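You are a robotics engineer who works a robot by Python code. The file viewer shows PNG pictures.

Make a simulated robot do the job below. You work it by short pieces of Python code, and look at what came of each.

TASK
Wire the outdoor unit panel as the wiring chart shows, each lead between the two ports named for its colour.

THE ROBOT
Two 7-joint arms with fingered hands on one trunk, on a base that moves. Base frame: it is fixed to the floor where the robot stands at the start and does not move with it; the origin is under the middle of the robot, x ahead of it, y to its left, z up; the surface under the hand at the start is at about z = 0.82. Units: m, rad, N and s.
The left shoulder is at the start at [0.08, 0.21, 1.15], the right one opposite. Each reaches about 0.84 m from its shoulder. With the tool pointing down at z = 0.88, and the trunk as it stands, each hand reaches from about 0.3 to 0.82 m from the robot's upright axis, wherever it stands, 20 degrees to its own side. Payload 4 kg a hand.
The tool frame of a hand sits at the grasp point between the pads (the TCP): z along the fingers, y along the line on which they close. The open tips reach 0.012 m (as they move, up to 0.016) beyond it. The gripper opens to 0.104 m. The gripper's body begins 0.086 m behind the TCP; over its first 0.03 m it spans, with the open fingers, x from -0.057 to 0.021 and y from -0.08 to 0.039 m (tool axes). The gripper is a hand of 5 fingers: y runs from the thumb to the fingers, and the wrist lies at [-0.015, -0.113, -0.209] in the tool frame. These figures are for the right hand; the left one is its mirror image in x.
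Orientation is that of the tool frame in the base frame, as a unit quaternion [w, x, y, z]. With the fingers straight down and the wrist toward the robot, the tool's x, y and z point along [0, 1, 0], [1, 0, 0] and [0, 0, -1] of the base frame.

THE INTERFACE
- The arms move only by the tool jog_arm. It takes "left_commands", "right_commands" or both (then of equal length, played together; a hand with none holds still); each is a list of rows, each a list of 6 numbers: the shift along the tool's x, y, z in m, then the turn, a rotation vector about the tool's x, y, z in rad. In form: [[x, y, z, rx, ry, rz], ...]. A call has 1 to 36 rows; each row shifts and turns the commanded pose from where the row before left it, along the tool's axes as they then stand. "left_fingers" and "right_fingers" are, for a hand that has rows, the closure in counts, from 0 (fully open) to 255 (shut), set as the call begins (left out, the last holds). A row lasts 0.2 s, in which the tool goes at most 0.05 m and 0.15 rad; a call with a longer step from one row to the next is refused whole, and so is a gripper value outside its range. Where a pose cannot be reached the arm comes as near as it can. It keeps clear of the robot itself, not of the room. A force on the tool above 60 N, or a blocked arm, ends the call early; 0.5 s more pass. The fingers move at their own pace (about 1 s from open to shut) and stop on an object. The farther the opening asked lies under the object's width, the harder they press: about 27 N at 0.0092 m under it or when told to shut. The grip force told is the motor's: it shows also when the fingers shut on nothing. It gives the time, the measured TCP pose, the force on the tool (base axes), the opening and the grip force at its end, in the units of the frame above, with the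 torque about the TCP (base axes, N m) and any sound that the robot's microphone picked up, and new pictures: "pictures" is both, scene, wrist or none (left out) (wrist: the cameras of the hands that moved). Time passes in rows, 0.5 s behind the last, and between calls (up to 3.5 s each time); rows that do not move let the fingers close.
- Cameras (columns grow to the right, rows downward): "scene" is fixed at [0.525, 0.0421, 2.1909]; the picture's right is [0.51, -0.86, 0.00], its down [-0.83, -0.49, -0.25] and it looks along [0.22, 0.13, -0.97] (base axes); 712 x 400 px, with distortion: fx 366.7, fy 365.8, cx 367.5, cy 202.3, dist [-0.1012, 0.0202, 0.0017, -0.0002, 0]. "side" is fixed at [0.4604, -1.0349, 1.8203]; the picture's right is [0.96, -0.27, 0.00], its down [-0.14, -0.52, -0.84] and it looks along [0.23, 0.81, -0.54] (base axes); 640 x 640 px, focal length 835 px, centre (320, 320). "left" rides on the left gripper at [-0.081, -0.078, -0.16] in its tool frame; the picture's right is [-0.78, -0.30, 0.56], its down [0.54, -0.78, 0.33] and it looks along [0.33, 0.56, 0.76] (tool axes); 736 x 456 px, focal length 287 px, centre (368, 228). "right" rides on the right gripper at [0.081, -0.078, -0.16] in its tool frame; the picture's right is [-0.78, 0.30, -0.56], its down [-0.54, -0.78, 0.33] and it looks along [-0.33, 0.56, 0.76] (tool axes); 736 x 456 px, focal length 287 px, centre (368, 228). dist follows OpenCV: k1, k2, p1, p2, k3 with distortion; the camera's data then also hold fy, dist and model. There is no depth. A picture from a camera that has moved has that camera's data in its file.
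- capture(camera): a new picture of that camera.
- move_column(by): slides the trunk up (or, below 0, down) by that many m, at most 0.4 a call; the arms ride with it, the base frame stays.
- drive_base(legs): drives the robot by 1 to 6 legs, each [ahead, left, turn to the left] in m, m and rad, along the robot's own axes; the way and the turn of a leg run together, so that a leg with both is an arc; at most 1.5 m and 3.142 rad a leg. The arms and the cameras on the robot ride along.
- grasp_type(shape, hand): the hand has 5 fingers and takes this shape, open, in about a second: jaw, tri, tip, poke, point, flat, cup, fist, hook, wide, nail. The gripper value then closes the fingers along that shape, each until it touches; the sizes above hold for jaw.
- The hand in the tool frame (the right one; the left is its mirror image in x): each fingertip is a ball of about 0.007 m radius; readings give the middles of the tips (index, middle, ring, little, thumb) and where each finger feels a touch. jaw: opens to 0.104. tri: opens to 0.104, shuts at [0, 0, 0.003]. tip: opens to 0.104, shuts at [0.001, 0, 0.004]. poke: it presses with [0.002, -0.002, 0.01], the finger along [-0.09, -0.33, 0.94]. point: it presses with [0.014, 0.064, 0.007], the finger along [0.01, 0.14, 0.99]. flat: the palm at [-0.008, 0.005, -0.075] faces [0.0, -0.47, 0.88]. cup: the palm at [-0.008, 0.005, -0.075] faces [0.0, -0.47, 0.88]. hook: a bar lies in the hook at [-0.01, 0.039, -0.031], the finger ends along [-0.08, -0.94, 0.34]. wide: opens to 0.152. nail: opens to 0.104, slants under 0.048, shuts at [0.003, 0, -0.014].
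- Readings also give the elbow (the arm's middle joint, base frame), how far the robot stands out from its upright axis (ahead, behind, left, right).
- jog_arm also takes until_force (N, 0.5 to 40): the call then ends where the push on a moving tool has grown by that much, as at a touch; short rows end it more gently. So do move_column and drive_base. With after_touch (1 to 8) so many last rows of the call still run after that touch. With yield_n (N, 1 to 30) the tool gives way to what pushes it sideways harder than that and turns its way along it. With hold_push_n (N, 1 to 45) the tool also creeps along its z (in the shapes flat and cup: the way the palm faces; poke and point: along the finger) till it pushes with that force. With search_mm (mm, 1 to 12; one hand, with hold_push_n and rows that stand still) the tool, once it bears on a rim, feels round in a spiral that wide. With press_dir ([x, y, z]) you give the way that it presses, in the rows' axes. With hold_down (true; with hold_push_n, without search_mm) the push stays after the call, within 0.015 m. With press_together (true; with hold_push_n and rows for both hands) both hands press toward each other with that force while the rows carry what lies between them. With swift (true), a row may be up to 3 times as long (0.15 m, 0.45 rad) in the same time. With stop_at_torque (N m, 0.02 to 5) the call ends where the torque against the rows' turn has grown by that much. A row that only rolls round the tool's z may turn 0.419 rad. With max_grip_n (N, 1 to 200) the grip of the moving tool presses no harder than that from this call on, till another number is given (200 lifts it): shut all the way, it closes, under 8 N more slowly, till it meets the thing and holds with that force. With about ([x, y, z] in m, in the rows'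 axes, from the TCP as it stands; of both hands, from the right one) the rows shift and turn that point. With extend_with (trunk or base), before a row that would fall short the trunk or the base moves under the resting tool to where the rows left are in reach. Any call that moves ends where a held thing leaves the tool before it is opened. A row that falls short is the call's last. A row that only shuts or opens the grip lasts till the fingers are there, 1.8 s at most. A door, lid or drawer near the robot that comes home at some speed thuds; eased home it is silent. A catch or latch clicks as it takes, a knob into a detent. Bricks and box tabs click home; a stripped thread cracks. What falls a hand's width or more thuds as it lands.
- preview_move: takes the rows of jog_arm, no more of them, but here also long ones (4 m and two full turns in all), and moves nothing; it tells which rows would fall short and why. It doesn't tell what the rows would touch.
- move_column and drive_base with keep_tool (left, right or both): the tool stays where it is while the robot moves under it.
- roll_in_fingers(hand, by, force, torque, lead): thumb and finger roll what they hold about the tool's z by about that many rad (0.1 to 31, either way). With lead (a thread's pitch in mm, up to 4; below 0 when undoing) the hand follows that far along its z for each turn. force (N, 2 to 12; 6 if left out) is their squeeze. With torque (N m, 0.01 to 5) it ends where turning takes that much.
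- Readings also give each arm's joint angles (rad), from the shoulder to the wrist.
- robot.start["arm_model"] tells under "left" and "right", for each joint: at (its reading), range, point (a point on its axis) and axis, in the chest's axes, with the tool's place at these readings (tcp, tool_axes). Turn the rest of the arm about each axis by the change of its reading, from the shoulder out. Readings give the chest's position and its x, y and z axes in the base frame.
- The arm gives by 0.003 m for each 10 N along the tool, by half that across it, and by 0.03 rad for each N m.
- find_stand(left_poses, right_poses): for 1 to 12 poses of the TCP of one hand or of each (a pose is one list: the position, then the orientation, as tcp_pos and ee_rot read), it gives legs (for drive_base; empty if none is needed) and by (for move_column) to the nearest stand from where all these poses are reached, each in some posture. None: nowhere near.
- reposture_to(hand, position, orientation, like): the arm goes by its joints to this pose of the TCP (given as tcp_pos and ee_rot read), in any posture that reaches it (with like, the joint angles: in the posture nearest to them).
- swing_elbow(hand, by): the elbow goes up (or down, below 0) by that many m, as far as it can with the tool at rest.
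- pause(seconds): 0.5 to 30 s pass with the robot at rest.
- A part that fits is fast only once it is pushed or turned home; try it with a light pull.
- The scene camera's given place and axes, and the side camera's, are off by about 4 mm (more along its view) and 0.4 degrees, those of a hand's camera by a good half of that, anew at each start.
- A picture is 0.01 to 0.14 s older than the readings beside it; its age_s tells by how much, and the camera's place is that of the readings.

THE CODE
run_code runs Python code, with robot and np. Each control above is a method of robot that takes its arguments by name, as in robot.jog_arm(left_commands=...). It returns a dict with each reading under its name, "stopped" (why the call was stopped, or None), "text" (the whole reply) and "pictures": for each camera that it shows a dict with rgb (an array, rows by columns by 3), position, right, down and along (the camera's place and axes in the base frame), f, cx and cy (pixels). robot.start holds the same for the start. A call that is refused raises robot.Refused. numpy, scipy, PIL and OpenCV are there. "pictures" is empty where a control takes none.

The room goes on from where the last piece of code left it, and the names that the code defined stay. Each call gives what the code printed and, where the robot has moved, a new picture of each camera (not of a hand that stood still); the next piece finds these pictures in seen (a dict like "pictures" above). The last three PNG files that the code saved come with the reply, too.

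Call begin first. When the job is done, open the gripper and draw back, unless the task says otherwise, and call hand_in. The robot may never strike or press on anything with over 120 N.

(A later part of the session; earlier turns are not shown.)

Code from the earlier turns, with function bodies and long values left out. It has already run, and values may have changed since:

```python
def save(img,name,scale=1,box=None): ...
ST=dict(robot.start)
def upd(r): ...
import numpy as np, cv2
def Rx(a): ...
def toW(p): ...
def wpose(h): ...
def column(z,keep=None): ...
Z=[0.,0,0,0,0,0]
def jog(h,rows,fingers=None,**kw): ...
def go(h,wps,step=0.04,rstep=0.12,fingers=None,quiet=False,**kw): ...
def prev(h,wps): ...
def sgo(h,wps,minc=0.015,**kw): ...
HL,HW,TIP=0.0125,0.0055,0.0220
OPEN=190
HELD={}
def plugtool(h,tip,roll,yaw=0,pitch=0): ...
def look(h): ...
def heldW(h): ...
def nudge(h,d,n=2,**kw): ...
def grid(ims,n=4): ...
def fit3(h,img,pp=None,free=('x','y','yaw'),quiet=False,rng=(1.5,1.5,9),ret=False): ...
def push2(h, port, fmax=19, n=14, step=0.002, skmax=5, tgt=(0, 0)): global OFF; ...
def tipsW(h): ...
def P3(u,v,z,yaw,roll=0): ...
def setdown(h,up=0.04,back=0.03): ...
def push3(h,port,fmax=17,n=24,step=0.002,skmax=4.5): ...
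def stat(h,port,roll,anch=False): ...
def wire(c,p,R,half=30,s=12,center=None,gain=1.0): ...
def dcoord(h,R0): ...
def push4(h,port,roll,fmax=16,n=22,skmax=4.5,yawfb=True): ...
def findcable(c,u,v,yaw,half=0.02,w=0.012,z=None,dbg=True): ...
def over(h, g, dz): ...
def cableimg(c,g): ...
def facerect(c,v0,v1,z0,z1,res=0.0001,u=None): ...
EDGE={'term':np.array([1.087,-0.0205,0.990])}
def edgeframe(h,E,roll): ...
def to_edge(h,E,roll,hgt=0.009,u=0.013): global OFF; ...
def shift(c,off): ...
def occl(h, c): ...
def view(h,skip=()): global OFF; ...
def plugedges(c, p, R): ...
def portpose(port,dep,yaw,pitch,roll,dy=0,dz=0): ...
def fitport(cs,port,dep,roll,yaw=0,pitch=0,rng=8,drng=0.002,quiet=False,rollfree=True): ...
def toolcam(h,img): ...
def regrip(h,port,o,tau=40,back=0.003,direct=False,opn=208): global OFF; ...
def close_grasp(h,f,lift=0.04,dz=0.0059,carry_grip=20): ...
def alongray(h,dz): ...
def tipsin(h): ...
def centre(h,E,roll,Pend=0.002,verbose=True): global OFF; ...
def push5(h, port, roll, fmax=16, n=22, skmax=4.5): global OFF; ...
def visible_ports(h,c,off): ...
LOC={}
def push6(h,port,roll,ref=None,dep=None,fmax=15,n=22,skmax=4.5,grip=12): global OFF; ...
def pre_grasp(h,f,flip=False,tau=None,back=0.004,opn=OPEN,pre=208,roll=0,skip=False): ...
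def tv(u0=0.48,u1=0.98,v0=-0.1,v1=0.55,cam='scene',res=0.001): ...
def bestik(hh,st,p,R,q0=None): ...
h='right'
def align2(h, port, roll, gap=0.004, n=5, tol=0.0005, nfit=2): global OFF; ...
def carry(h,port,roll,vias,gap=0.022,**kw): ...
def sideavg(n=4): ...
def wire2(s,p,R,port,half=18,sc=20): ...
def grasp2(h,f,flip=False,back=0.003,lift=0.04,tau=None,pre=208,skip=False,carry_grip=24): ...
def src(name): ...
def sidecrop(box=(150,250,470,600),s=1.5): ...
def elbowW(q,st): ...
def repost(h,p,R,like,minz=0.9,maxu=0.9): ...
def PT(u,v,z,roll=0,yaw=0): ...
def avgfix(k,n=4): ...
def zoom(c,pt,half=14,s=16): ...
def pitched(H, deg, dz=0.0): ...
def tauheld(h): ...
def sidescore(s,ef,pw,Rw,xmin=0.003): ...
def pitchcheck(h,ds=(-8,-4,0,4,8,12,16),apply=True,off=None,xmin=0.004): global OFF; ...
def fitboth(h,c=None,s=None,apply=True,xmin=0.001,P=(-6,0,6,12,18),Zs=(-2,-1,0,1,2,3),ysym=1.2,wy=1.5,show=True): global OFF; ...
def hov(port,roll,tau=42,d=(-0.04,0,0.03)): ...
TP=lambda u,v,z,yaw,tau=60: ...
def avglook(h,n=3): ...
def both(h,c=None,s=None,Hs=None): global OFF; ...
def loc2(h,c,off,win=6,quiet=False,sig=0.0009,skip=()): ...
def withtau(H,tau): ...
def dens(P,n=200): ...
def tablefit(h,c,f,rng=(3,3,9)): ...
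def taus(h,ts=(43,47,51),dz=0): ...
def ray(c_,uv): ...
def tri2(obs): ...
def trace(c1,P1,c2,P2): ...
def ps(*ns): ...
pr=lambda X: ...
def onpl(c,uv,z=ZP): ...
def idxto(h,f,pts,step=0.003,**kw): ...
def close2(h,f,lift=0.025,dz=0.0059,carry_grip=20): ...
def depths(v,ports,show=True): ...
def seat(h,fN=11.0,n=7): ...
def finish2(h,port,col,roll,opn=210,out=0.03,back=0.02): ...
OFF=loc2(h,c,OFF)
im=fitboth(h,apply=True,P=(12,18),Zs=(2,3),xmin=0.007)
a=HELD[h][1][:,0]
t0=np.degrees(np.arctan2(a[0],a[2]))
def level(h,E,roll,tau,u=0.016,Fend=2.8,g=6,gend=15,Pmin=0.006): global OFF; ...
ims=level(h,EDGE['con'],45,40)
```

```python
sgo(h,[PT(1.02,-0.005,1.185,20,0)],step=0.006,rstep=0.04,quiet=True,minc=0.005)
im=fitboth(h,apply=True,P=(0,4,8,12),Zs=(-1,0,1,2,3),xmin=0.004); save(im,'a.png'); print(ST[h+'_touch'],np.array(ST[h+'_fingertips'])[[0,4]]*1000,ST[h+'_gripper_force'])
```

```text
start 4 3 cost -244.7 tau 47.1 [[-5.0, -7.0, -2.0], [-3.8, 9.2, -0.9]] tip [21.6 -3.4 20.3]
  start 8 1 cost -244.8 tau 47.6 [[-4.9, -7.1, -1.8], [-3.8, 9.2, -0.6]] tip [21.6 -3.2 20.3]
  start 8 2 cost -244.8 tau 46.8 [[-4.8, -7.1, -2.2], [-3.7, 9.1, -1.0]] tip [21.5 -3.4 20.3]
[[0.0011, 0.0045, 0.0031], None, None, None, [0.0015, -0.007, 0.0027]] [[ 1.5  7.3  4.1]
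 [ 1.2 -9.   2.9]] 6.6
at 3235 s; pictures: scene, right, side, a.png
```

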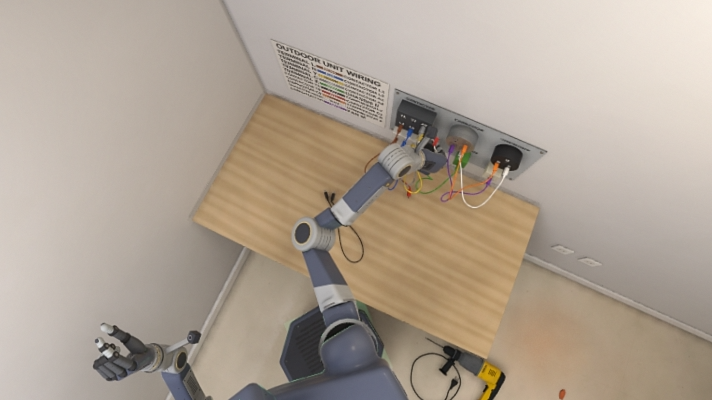

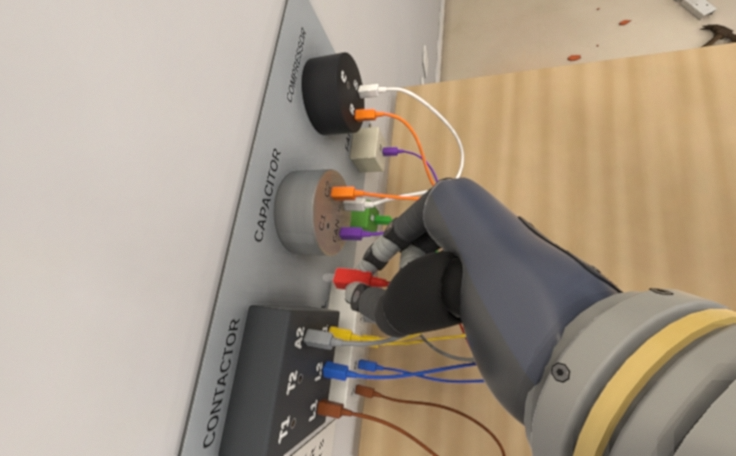

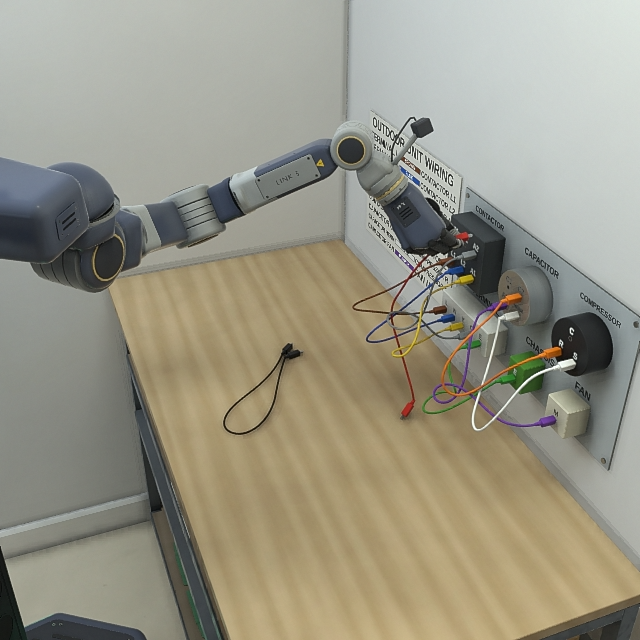

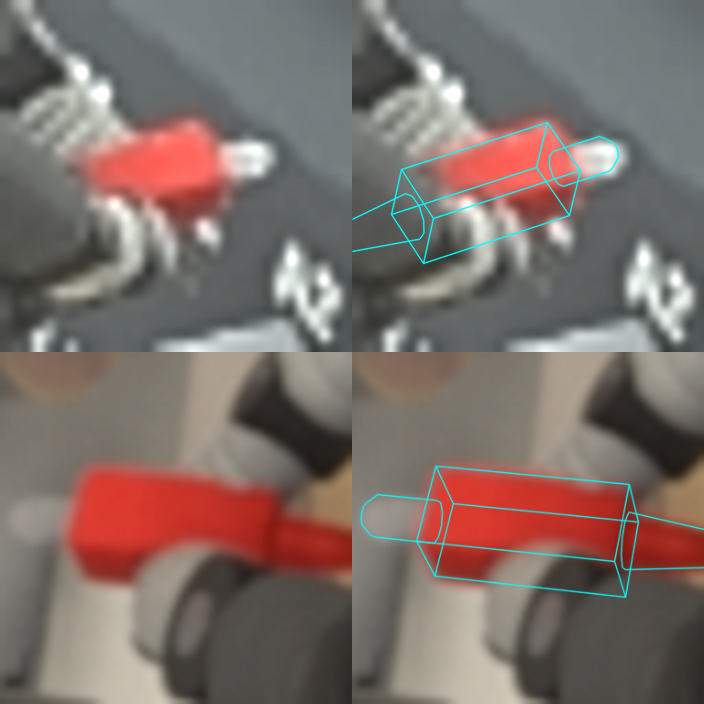

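```python
sgo(h,[PT(0.97,-0.01,1.20,12,0),PT(0.905,-0.01,1.22,6,0)],step=0.008,rstep=0.04,quiet=True,minc=0.01); column(1.32,keep=h)
sgo(h,[PT(0.895,-0.005,1.255,0,0)],step=0.008,rstep=0.04,quiet=True,minc=0.01); upd(robot.pause(seconds=1.5)); print(ST[h+'_joint angles'])
c=look(h); HELD[h]=fit3(h,c['rgb']); print(tipsin(h)); save(wire(c,*heldW(h),half=32,s=7),'a.png')
```

```text
[-0.023, 1.199, 0.829, 1.66, -1.611, -1.466, 1.457]
fit3 {'x': 0.0, 'y': -0.2, 'yaw': -4.4} score 0.95 n=59
[[-4.3, -7.3, -2.2], [-4.8, 8.4, -1.7]]
at 3245 s; pictures: scene, right, left, side, a.png
```

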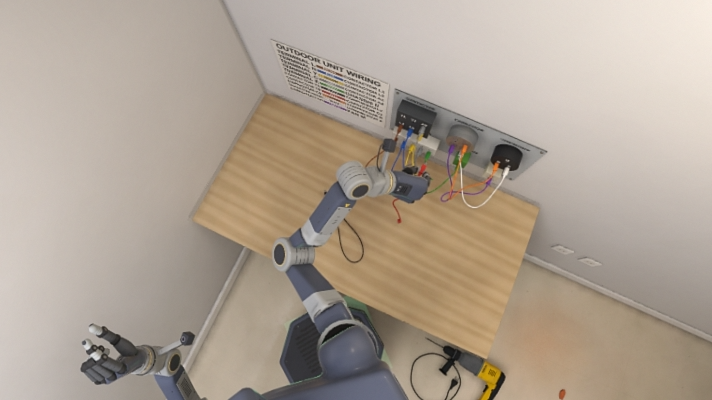

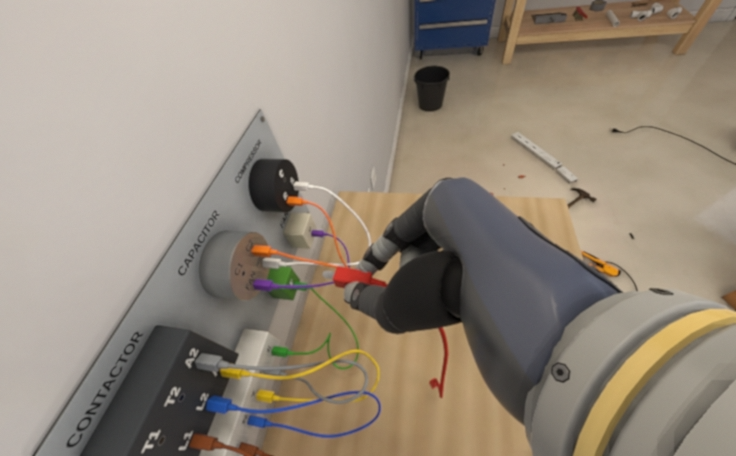

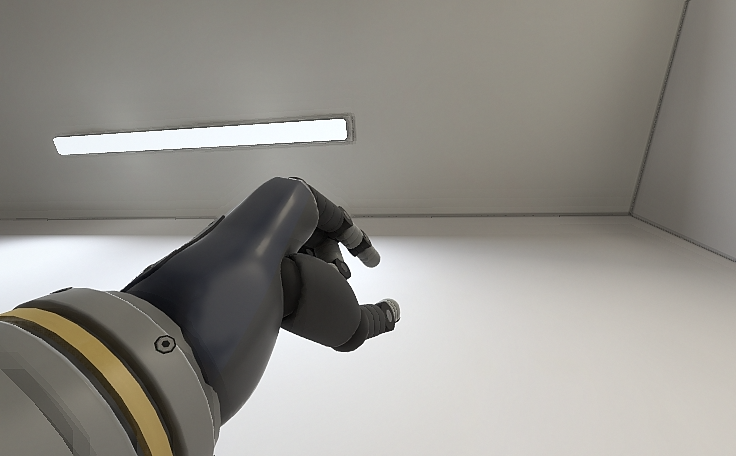

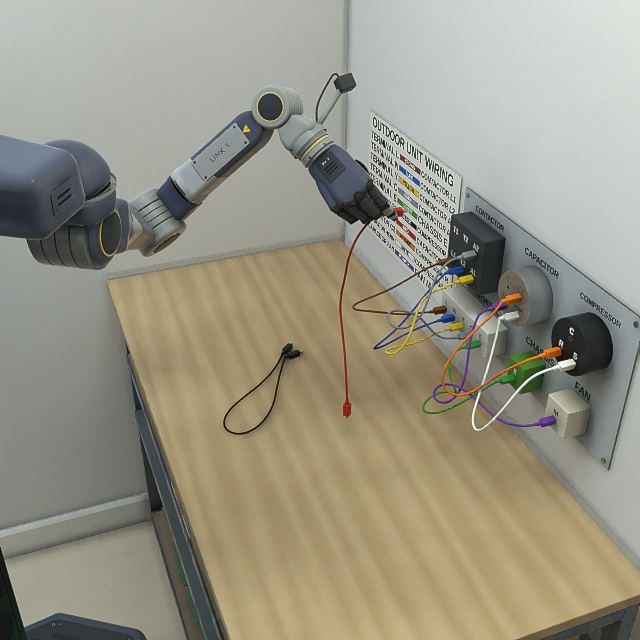

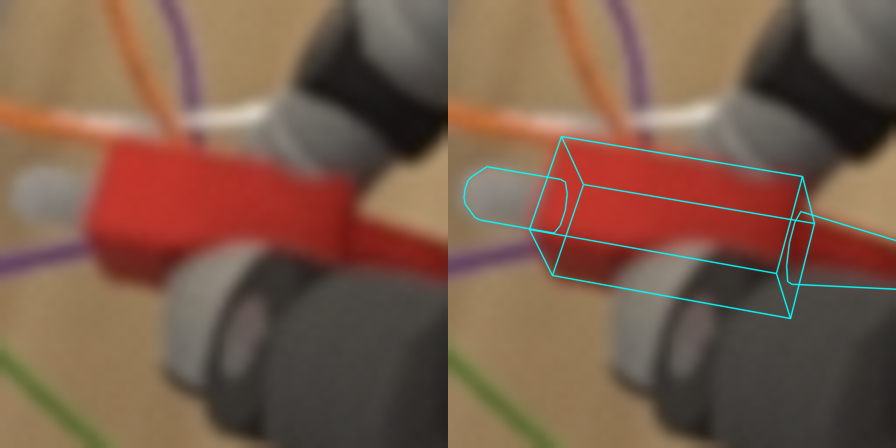

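```python
sgo(h,[PT(0.92,0.015,1.25)],step=0.006,rstep=0.04,quiet=True,minc=0.01); upd(robot.pause(seconds=1.5))
sgo(h,[PT(0.922,0.017,1.221),PT(0.922,0.002,1.21),PT(0.922,-0.04,1.17),PT(0.93,-0.08,1.135)],step=0.007,rstep=0.04,quiet=True,minc=0.01)
column(1.29,keep=h)
sgo(h,[PT(0.98,-0.065,1.14,5),PT(1.02,-0.05,1.15,12)],step=0.007,rstep=0.04,quiet=True,minc=0.01)
im=fitboth(h,apply=True,P=(-3,0,4,8),Zs=(-1,0,1,2),xmin=0.004); save(im,'a.png'); print(ST[h+'_touch'],np.array(ST[h+'_fingertips'])[[0,4]]*1000,ST[h+'_gripper_force'])
```

```text
start 0 1 cost -253.9 tau 46.3 [[-4.3, -7.1, -2.7], [-3.7, 9.5, -1.9]] tip [22.  -1.4 20. ]
  start -3 1 cost -253.8 tau 45.3 [[-4.2, -7.2, -2.9], [-3.6, 9.4, -2.1]] tip [21.8 -1.5 20.1]
  start -3 2 cost -253.2 tau 45.5 [[-4.2, -7.2, -2.9], [-3.6, 9.4, -2.1]] tip [21.9 -1.5 20. ]
[[0.0006, 0.0064, 0.0041], None, None, None, [0.0018, -0.0057, 0.0028]] [[ 1.5  7.3  4.1]
 [ 1.7 -9.3  3.2]] 6.9
at 3260 s; pictures: scene, right, left, side, a.png
```

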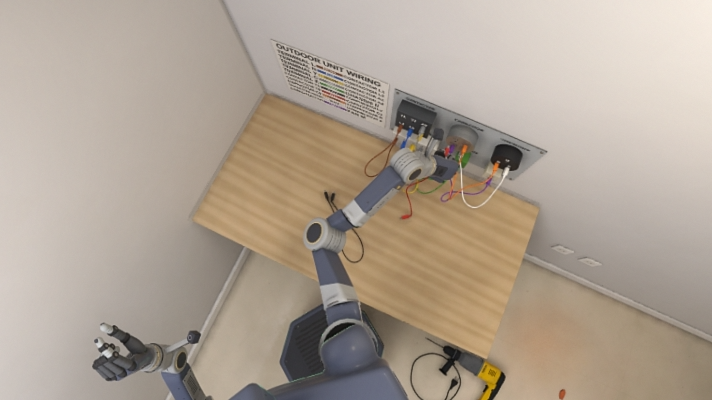

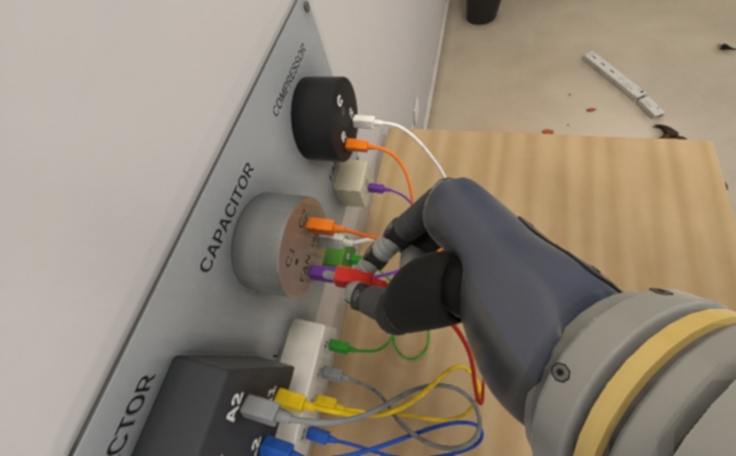

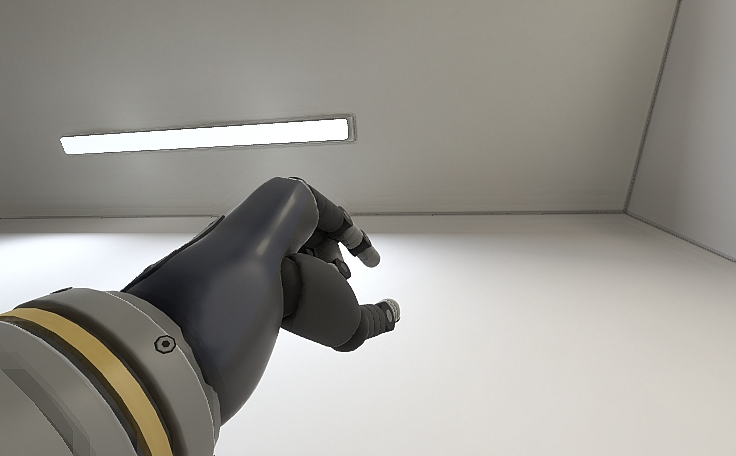

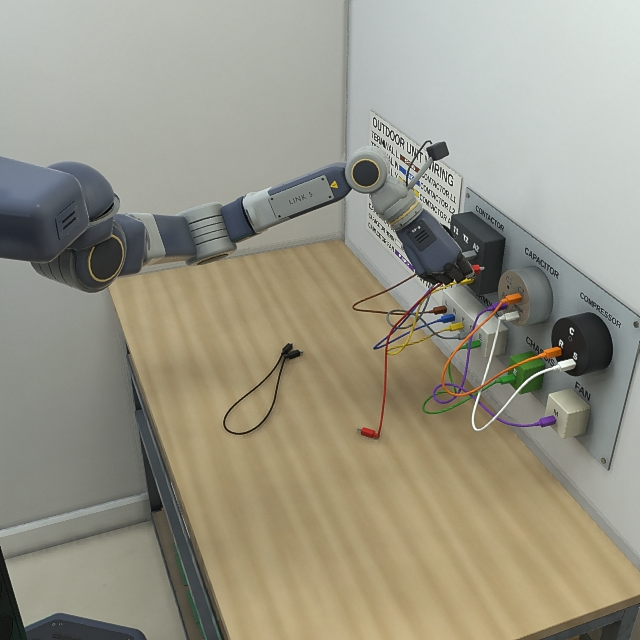

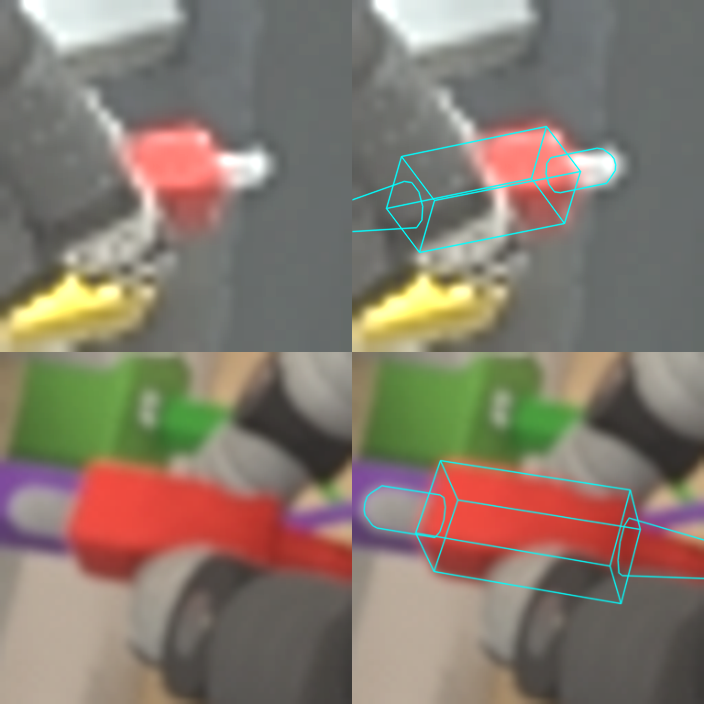

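```python
jog(h,[Z]*2,fingers=255,max_grip_n=12)
carry(h,'C1',-15,[((1.05,-0.056,1.13),0,0)],gap=0.022)
im=align2(h,'C1',-15); save(im,'a.png'); save(both(h),'b.png'); print(np.array(ST[h+'_fingertips'])[[0,4]]*1000)
```

```text
q [0.344, 1.012, 0.819, 1.093, -1.606, -1.075, 1.808] elbow [0.6  0.14 1.12]
off [-2.  -1.7  1.4] sd [0.2 0.1 0.3] rot [-0.12 -0.28 -0.12] A2:0.99/0.0 C1:0.95/0.1 E:0.87/0.1 FAN:0.83/0.1
 fits differ by 3.6 deg, moved 0.5 deg [[-3.7, -7.5, -2.7], [-3.6, 8.3, -2.8]]
 align [-4.8  0.2  0.3] ang 0.3
[[ 1.5  7.3  4.1]
 [ 2.3 -9.   2.9]]
at 3268 s; pictures: scene, right, side, a.png, b.png
```

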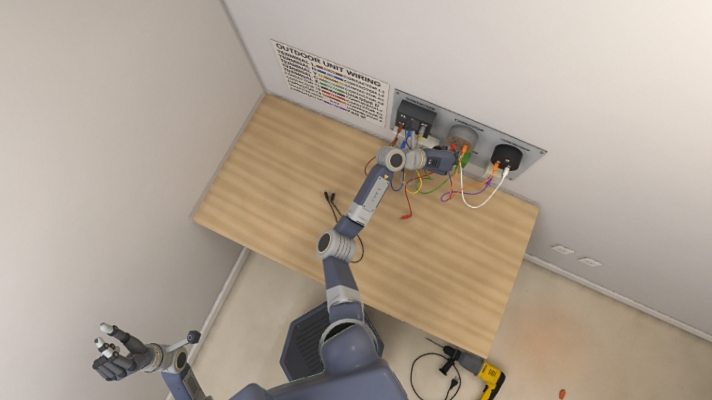

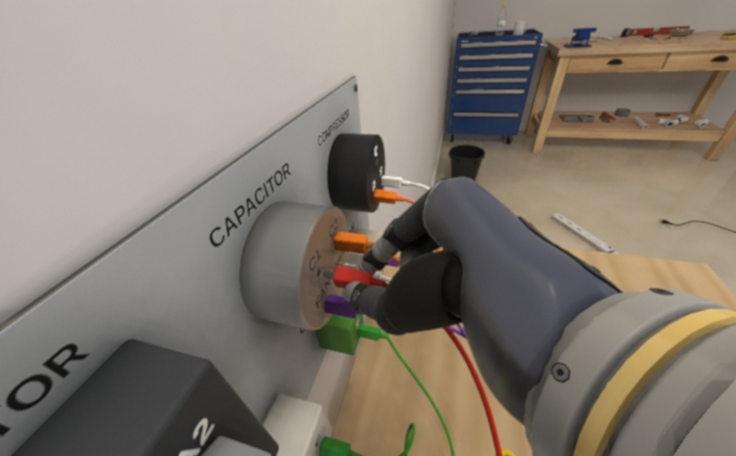

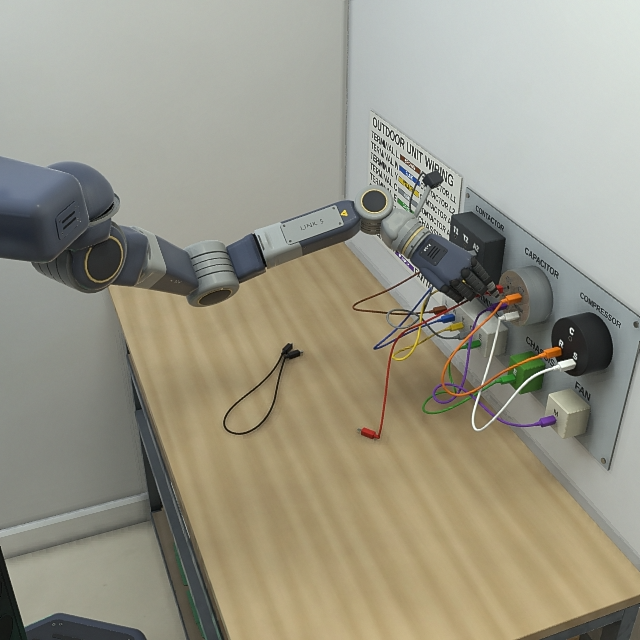

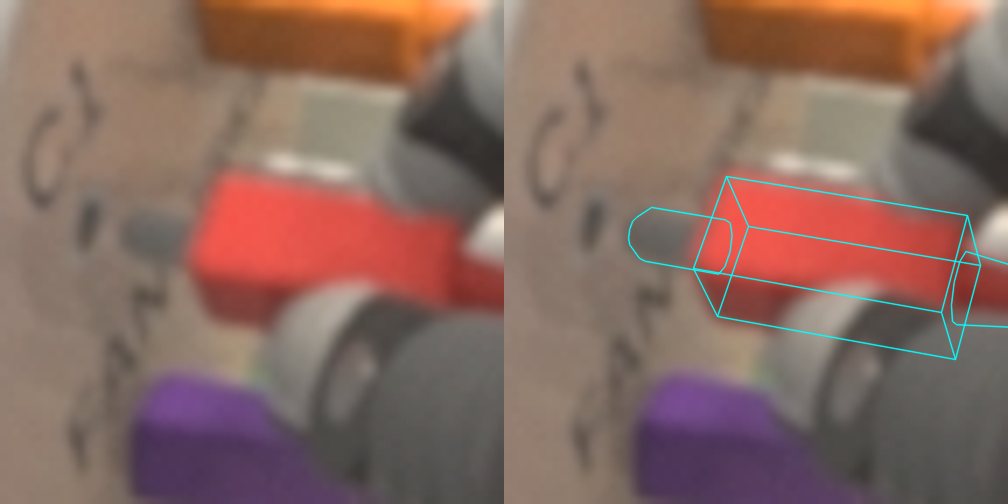

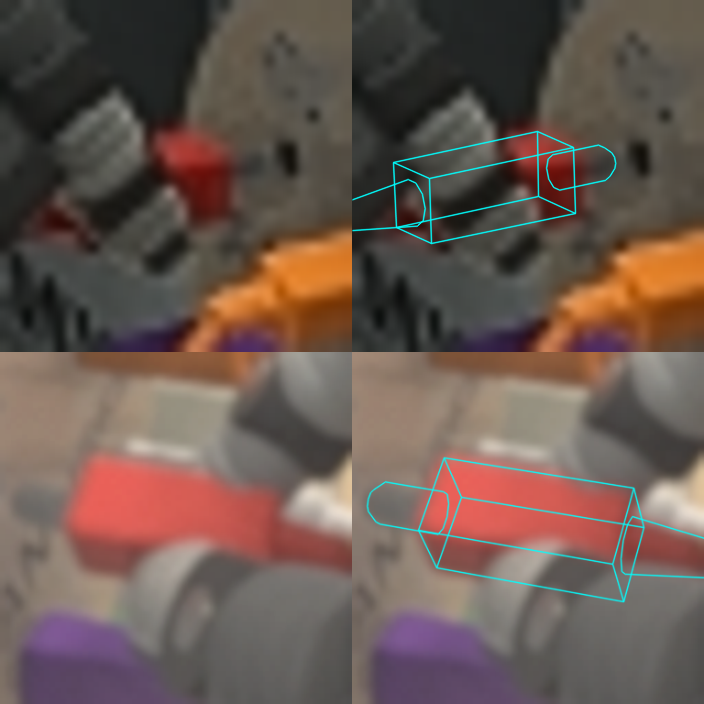

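```python
sn,ims=push7(h,'C1',-15,fmax=4.6); print(sn,LOC['dep'],LOC['ref']*1000); save(grid(ims[-12:],4),'a.png'); print(np.array(ST[h+'_fingertips'])[[0,4]]*1000,ST[h+'_touch'])
```

```text
dep -4.6 tip [0.4 0.3] e [0.3 0.3] F [-0.3 -0.  -0.3] g5 sk0.0 
 dep -3.1 tip [ 0.7 -0.1] e [ 0.7 -0.1] F [ 0.1  0.3 -0.2] g5 sk0.0 
 dep -1.4 tip [-0.3 -0.4] e [-0.2 -0.4] F [-0.1  0.1 -0.2] g6 sk0.0 
 dep -0.4 tip [0.4 0.6] e [0.  0.6] F [-0.2  0.4  0.1] g5 sk0.0 
 dep 0.6 n img -0.1 pinch 0.7 e [-0.1 -0.7] F [-1.7 -0.2 -0.3] g5 sk2.5 
 dep 1.2 n img -0.5 pinch 0.4 e [-0.   0.3] F [-2.3  0.8 -0.7] g11 sk2.4 
 dep 2.3 n img -0.7 pinch -0.1 e [-0.7 -0.4] F [-4.  -0.  -0.8] g12 sk1.3 
 ABORT
False 0.0023413934609917684 [-3.3946  0.6615 -1.9853]
[[ 1.3  6.   3.6]
 [ 0.9 -9.3  2.9]] [[0.0011, 0.005, 0.0035], None, None, None, [0.001, -0.0067, 0.003]]
at 3276 s; pictures: scene, right, side, a.png
```

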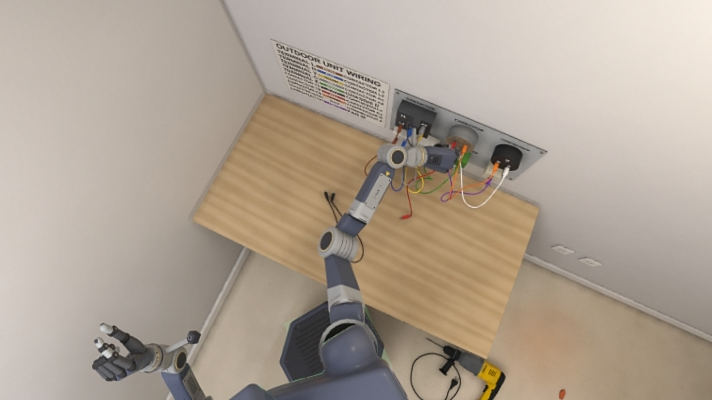

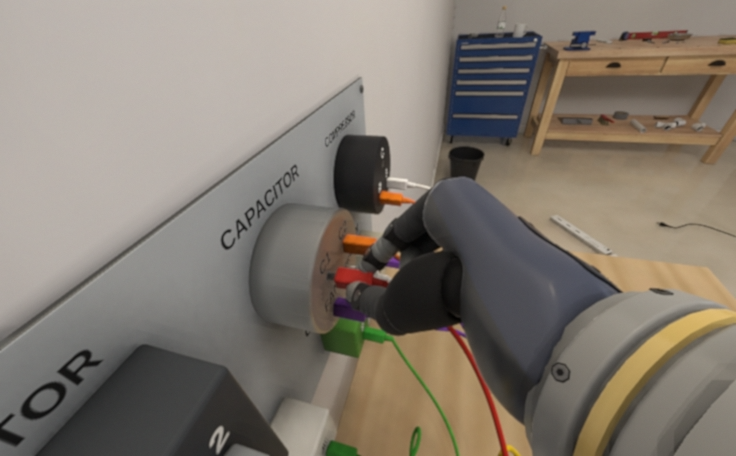

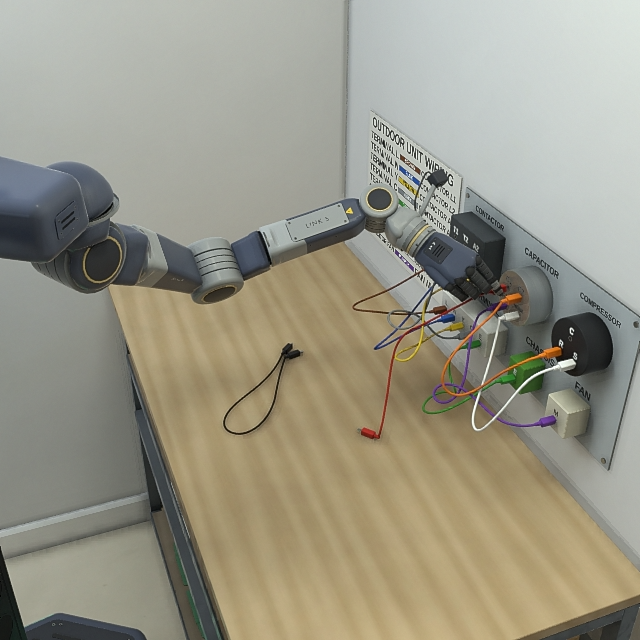

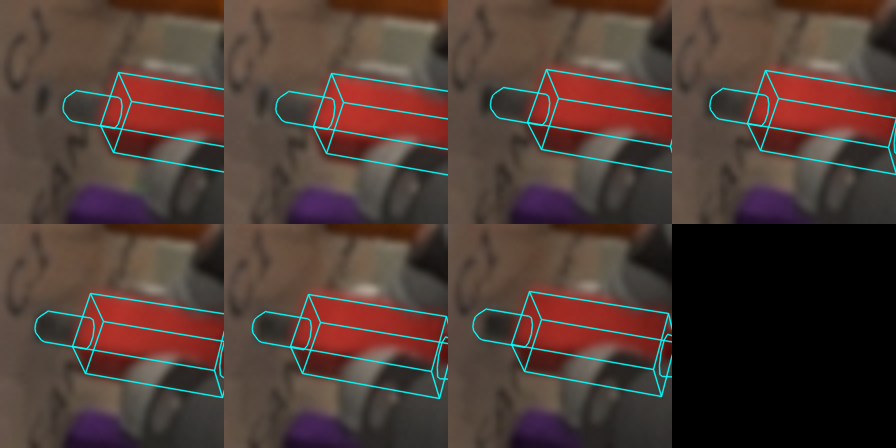

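```python
print('n',LOC['n'],OFF*1000)
s7=src('push7')[1].replace("def push7(h,port,roll,","def push8(h,port,roll,nmin=0,").replace("LOC['n']<2","LOC['n']<nmin").replace("'sk%.1f'%sk,","'sk%.1f'%sk,'n%d w%.1f'%(LOC['n'],1000*np.linalg.norm(v['tips'][0]-v['tips'][1])),")
exec(s7)
sn,ims=push8(h,'C1',-15,ref=LOC['ref'],dep=LOC['dep'],fmax=14); print(sn,LOC['dep']); save(grid(ims[-12:],4),'a.png')
```

```text
n 1 [-2.7378 -1.4216  1.305 ]
 dep 2.4 n img -0.6 pinch 0.1 e [-0.   0.7] F [-4.2  0.2 -0.2] g12 sk0.0 n1 w15.3 
 dep 2.9 n img -0.6 pinch 0.3 e [-0.5 -0.6] F [-5.1 -0.1 -0.6] g12 sk0.0 n1 w15.3 
 dep 3.5 n img -0.3 pinch 0.7 e [0.3 0.3] F [-7.3  0.1 -0.4] g12 sk0.0 n1 w15.3 
NO PORTS ['C1', 'C2', 'FAN']
 dep 4.4 n img -2.6 pinch -1.8 e [-2.3  0.5] F [-9.1 -0.5 -0.7] g12 sk1.0 n0 w15.4 
NO PORTS ['C1', 'C2']
 dep 5.4 n img -0.1 pinch 0.1 e [0.  0.1] F [-8.7 -0.1 -0.9] g12 sk0.3 n0 w14.1 
NO PORTS ['C1', 'C2']
 dep 4.8 n img 1.1 pinch 1.0 e [1.3 0.3] F [-11.9   0.4  -1.1] g12 sk0.3 n0 w14.1 
NO PORTS ['C1', 'C2']
 dep 6.2 n img -0.5 pinch 0.6 e [0.3 0.7] F [-8.3  0.8 -1.1] g12 sk1.9 n0 w14.6 
NO PORTS ['C1', 'C2']
 dep 9.0 n img -0.8 pinch 0.2 e [-0.8 -0.6] F [-8.9  1.5 -0.7] g12 sk1.9 n0 w14.5 ['heard: snap']
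True 0.008960706530960635
at 3286 s; pictures: scene, right, side, a.png
```

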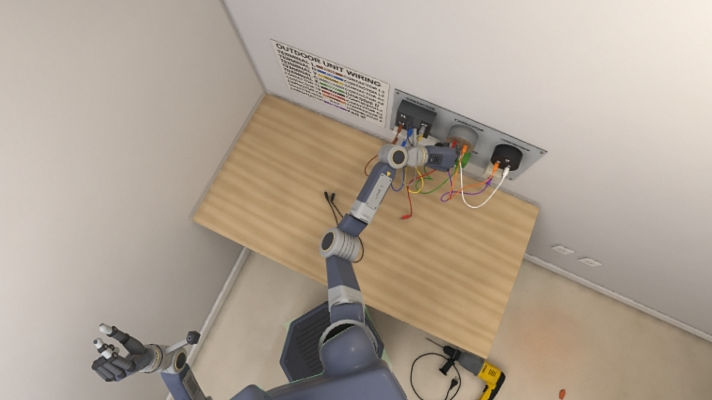

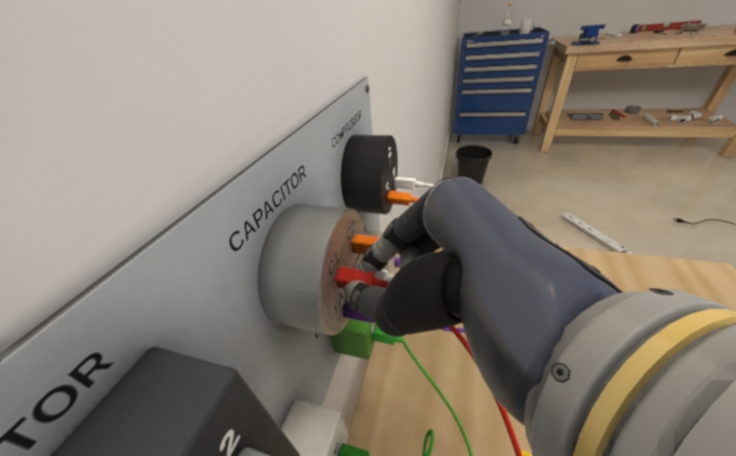

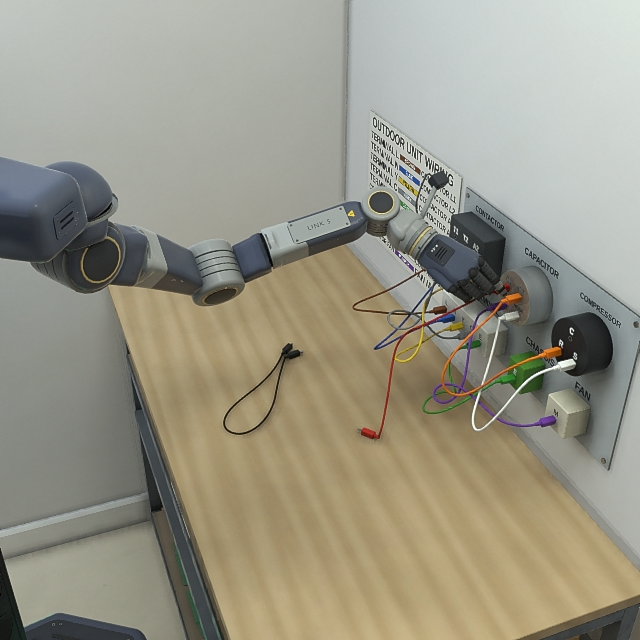

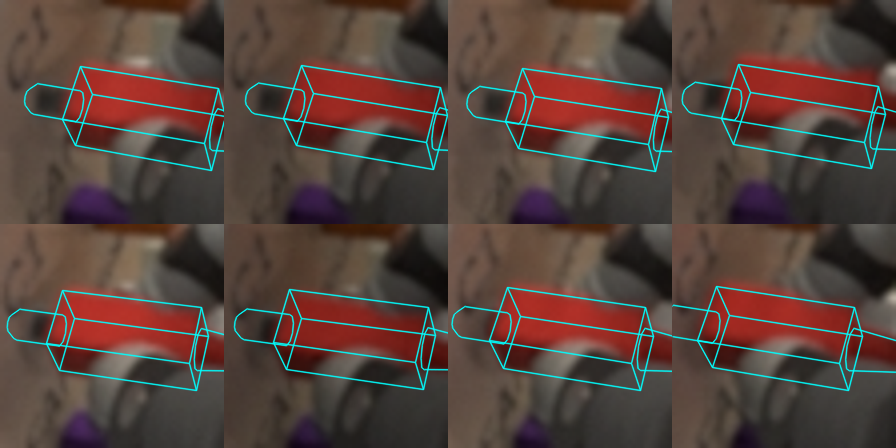

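```python
im=finish2(h,'C1','red',-15,opn=212); save(im,'a.png')
p,R=wpose(h); sgo(h,[(p+[-0.03,0,0.02],R)],step=0.01,quiet=True,minc=0.005)
p,R=hov('C1',15); sgo(h,[(p+[-0.02,0,0.02],R)],step=0.01,rstep=0.08,quiet=True,minc=0.005,fingers=OPEN); v=view(h,()); print(LOC['n'])
o_,ims=depths(v,['C1','C2','cR','cS']); save(np.vstack(ims),'b.png')
```

```text
seat F [-10.7   1.2  -1. ]
 pull F [3.2 0.6 0.1] moved -2.2
 reseat F [-11.8  -0.2  -1.3] pinch [-14.2  -0.6  -0.6]
NO PORTS ['C1', 'C2']
fitport dep 9.0 yaw 0.1 pitch 0.0 roll -14.1 lat -0.1,0.1 rear n 0.1 r 0.0 score 68
2
{'C1': '9.1 (r-11 s119)', 'C2': '9.0 (r-3 s122)', 'cR': '8.7 (r-27 s149)', 'cS': '9.3 (r9 s89)'}
at 3312 s; pictures: scene, right, side, a.png, b.png
```

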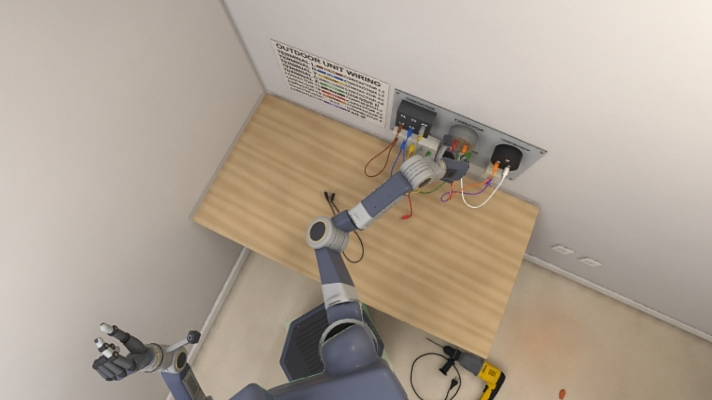

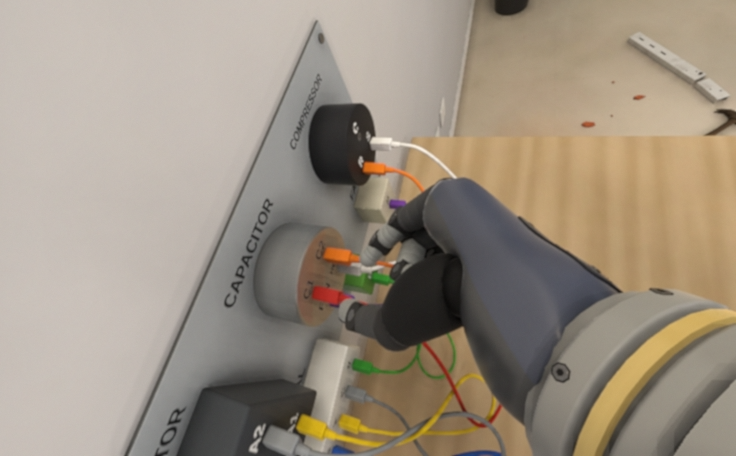

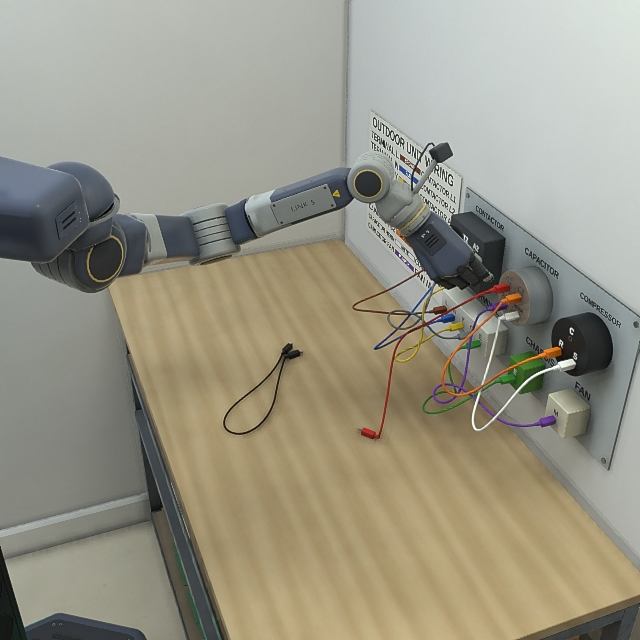

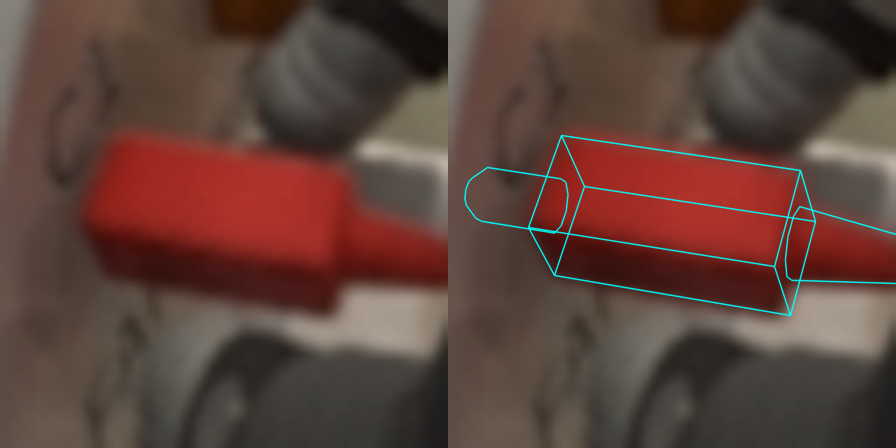

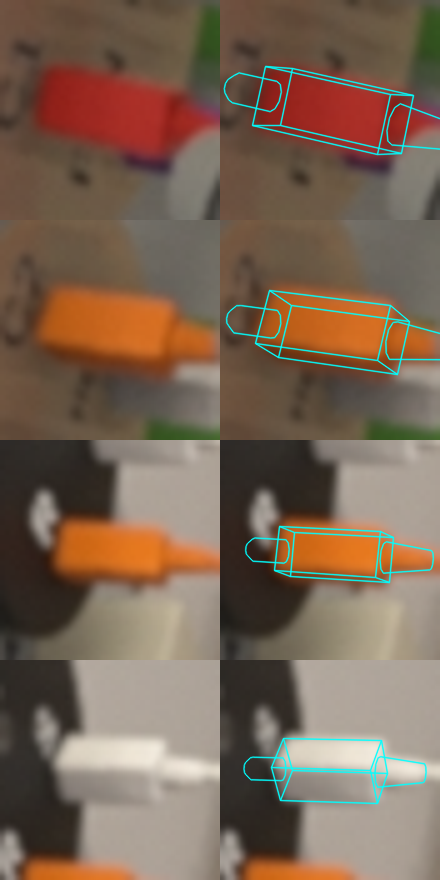

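```python
sgo(h,[TP(0.92,-0.07,1.19,0,50),TP(0.78,-0.08,1.10,25,55),TP(0.75,-0.08,1.0,55,55)],step=0.02,rstep=0.08,quiet=True,fingers=OPEN); print(ST[h+'_joint angles'],toW(ST[h+'_elbow']))
c=look(h); save(c['rgb'],'a.png',2); s=avgfix('side'); save(cv2.resize(s['rgb'][250:470,330:560].astype(np.uint8),None,fx=4,fy=4,interpolation=cv2.INTER_CUBIC),'b.png')
```

```text
[-0.148, 0.431, 1.899, 2.197, 0.265, -1.506, -0.051] [0.4466 0.1091 1.0214]
at 3317 s; pictures: scene, right, side, a.png, b.png
```

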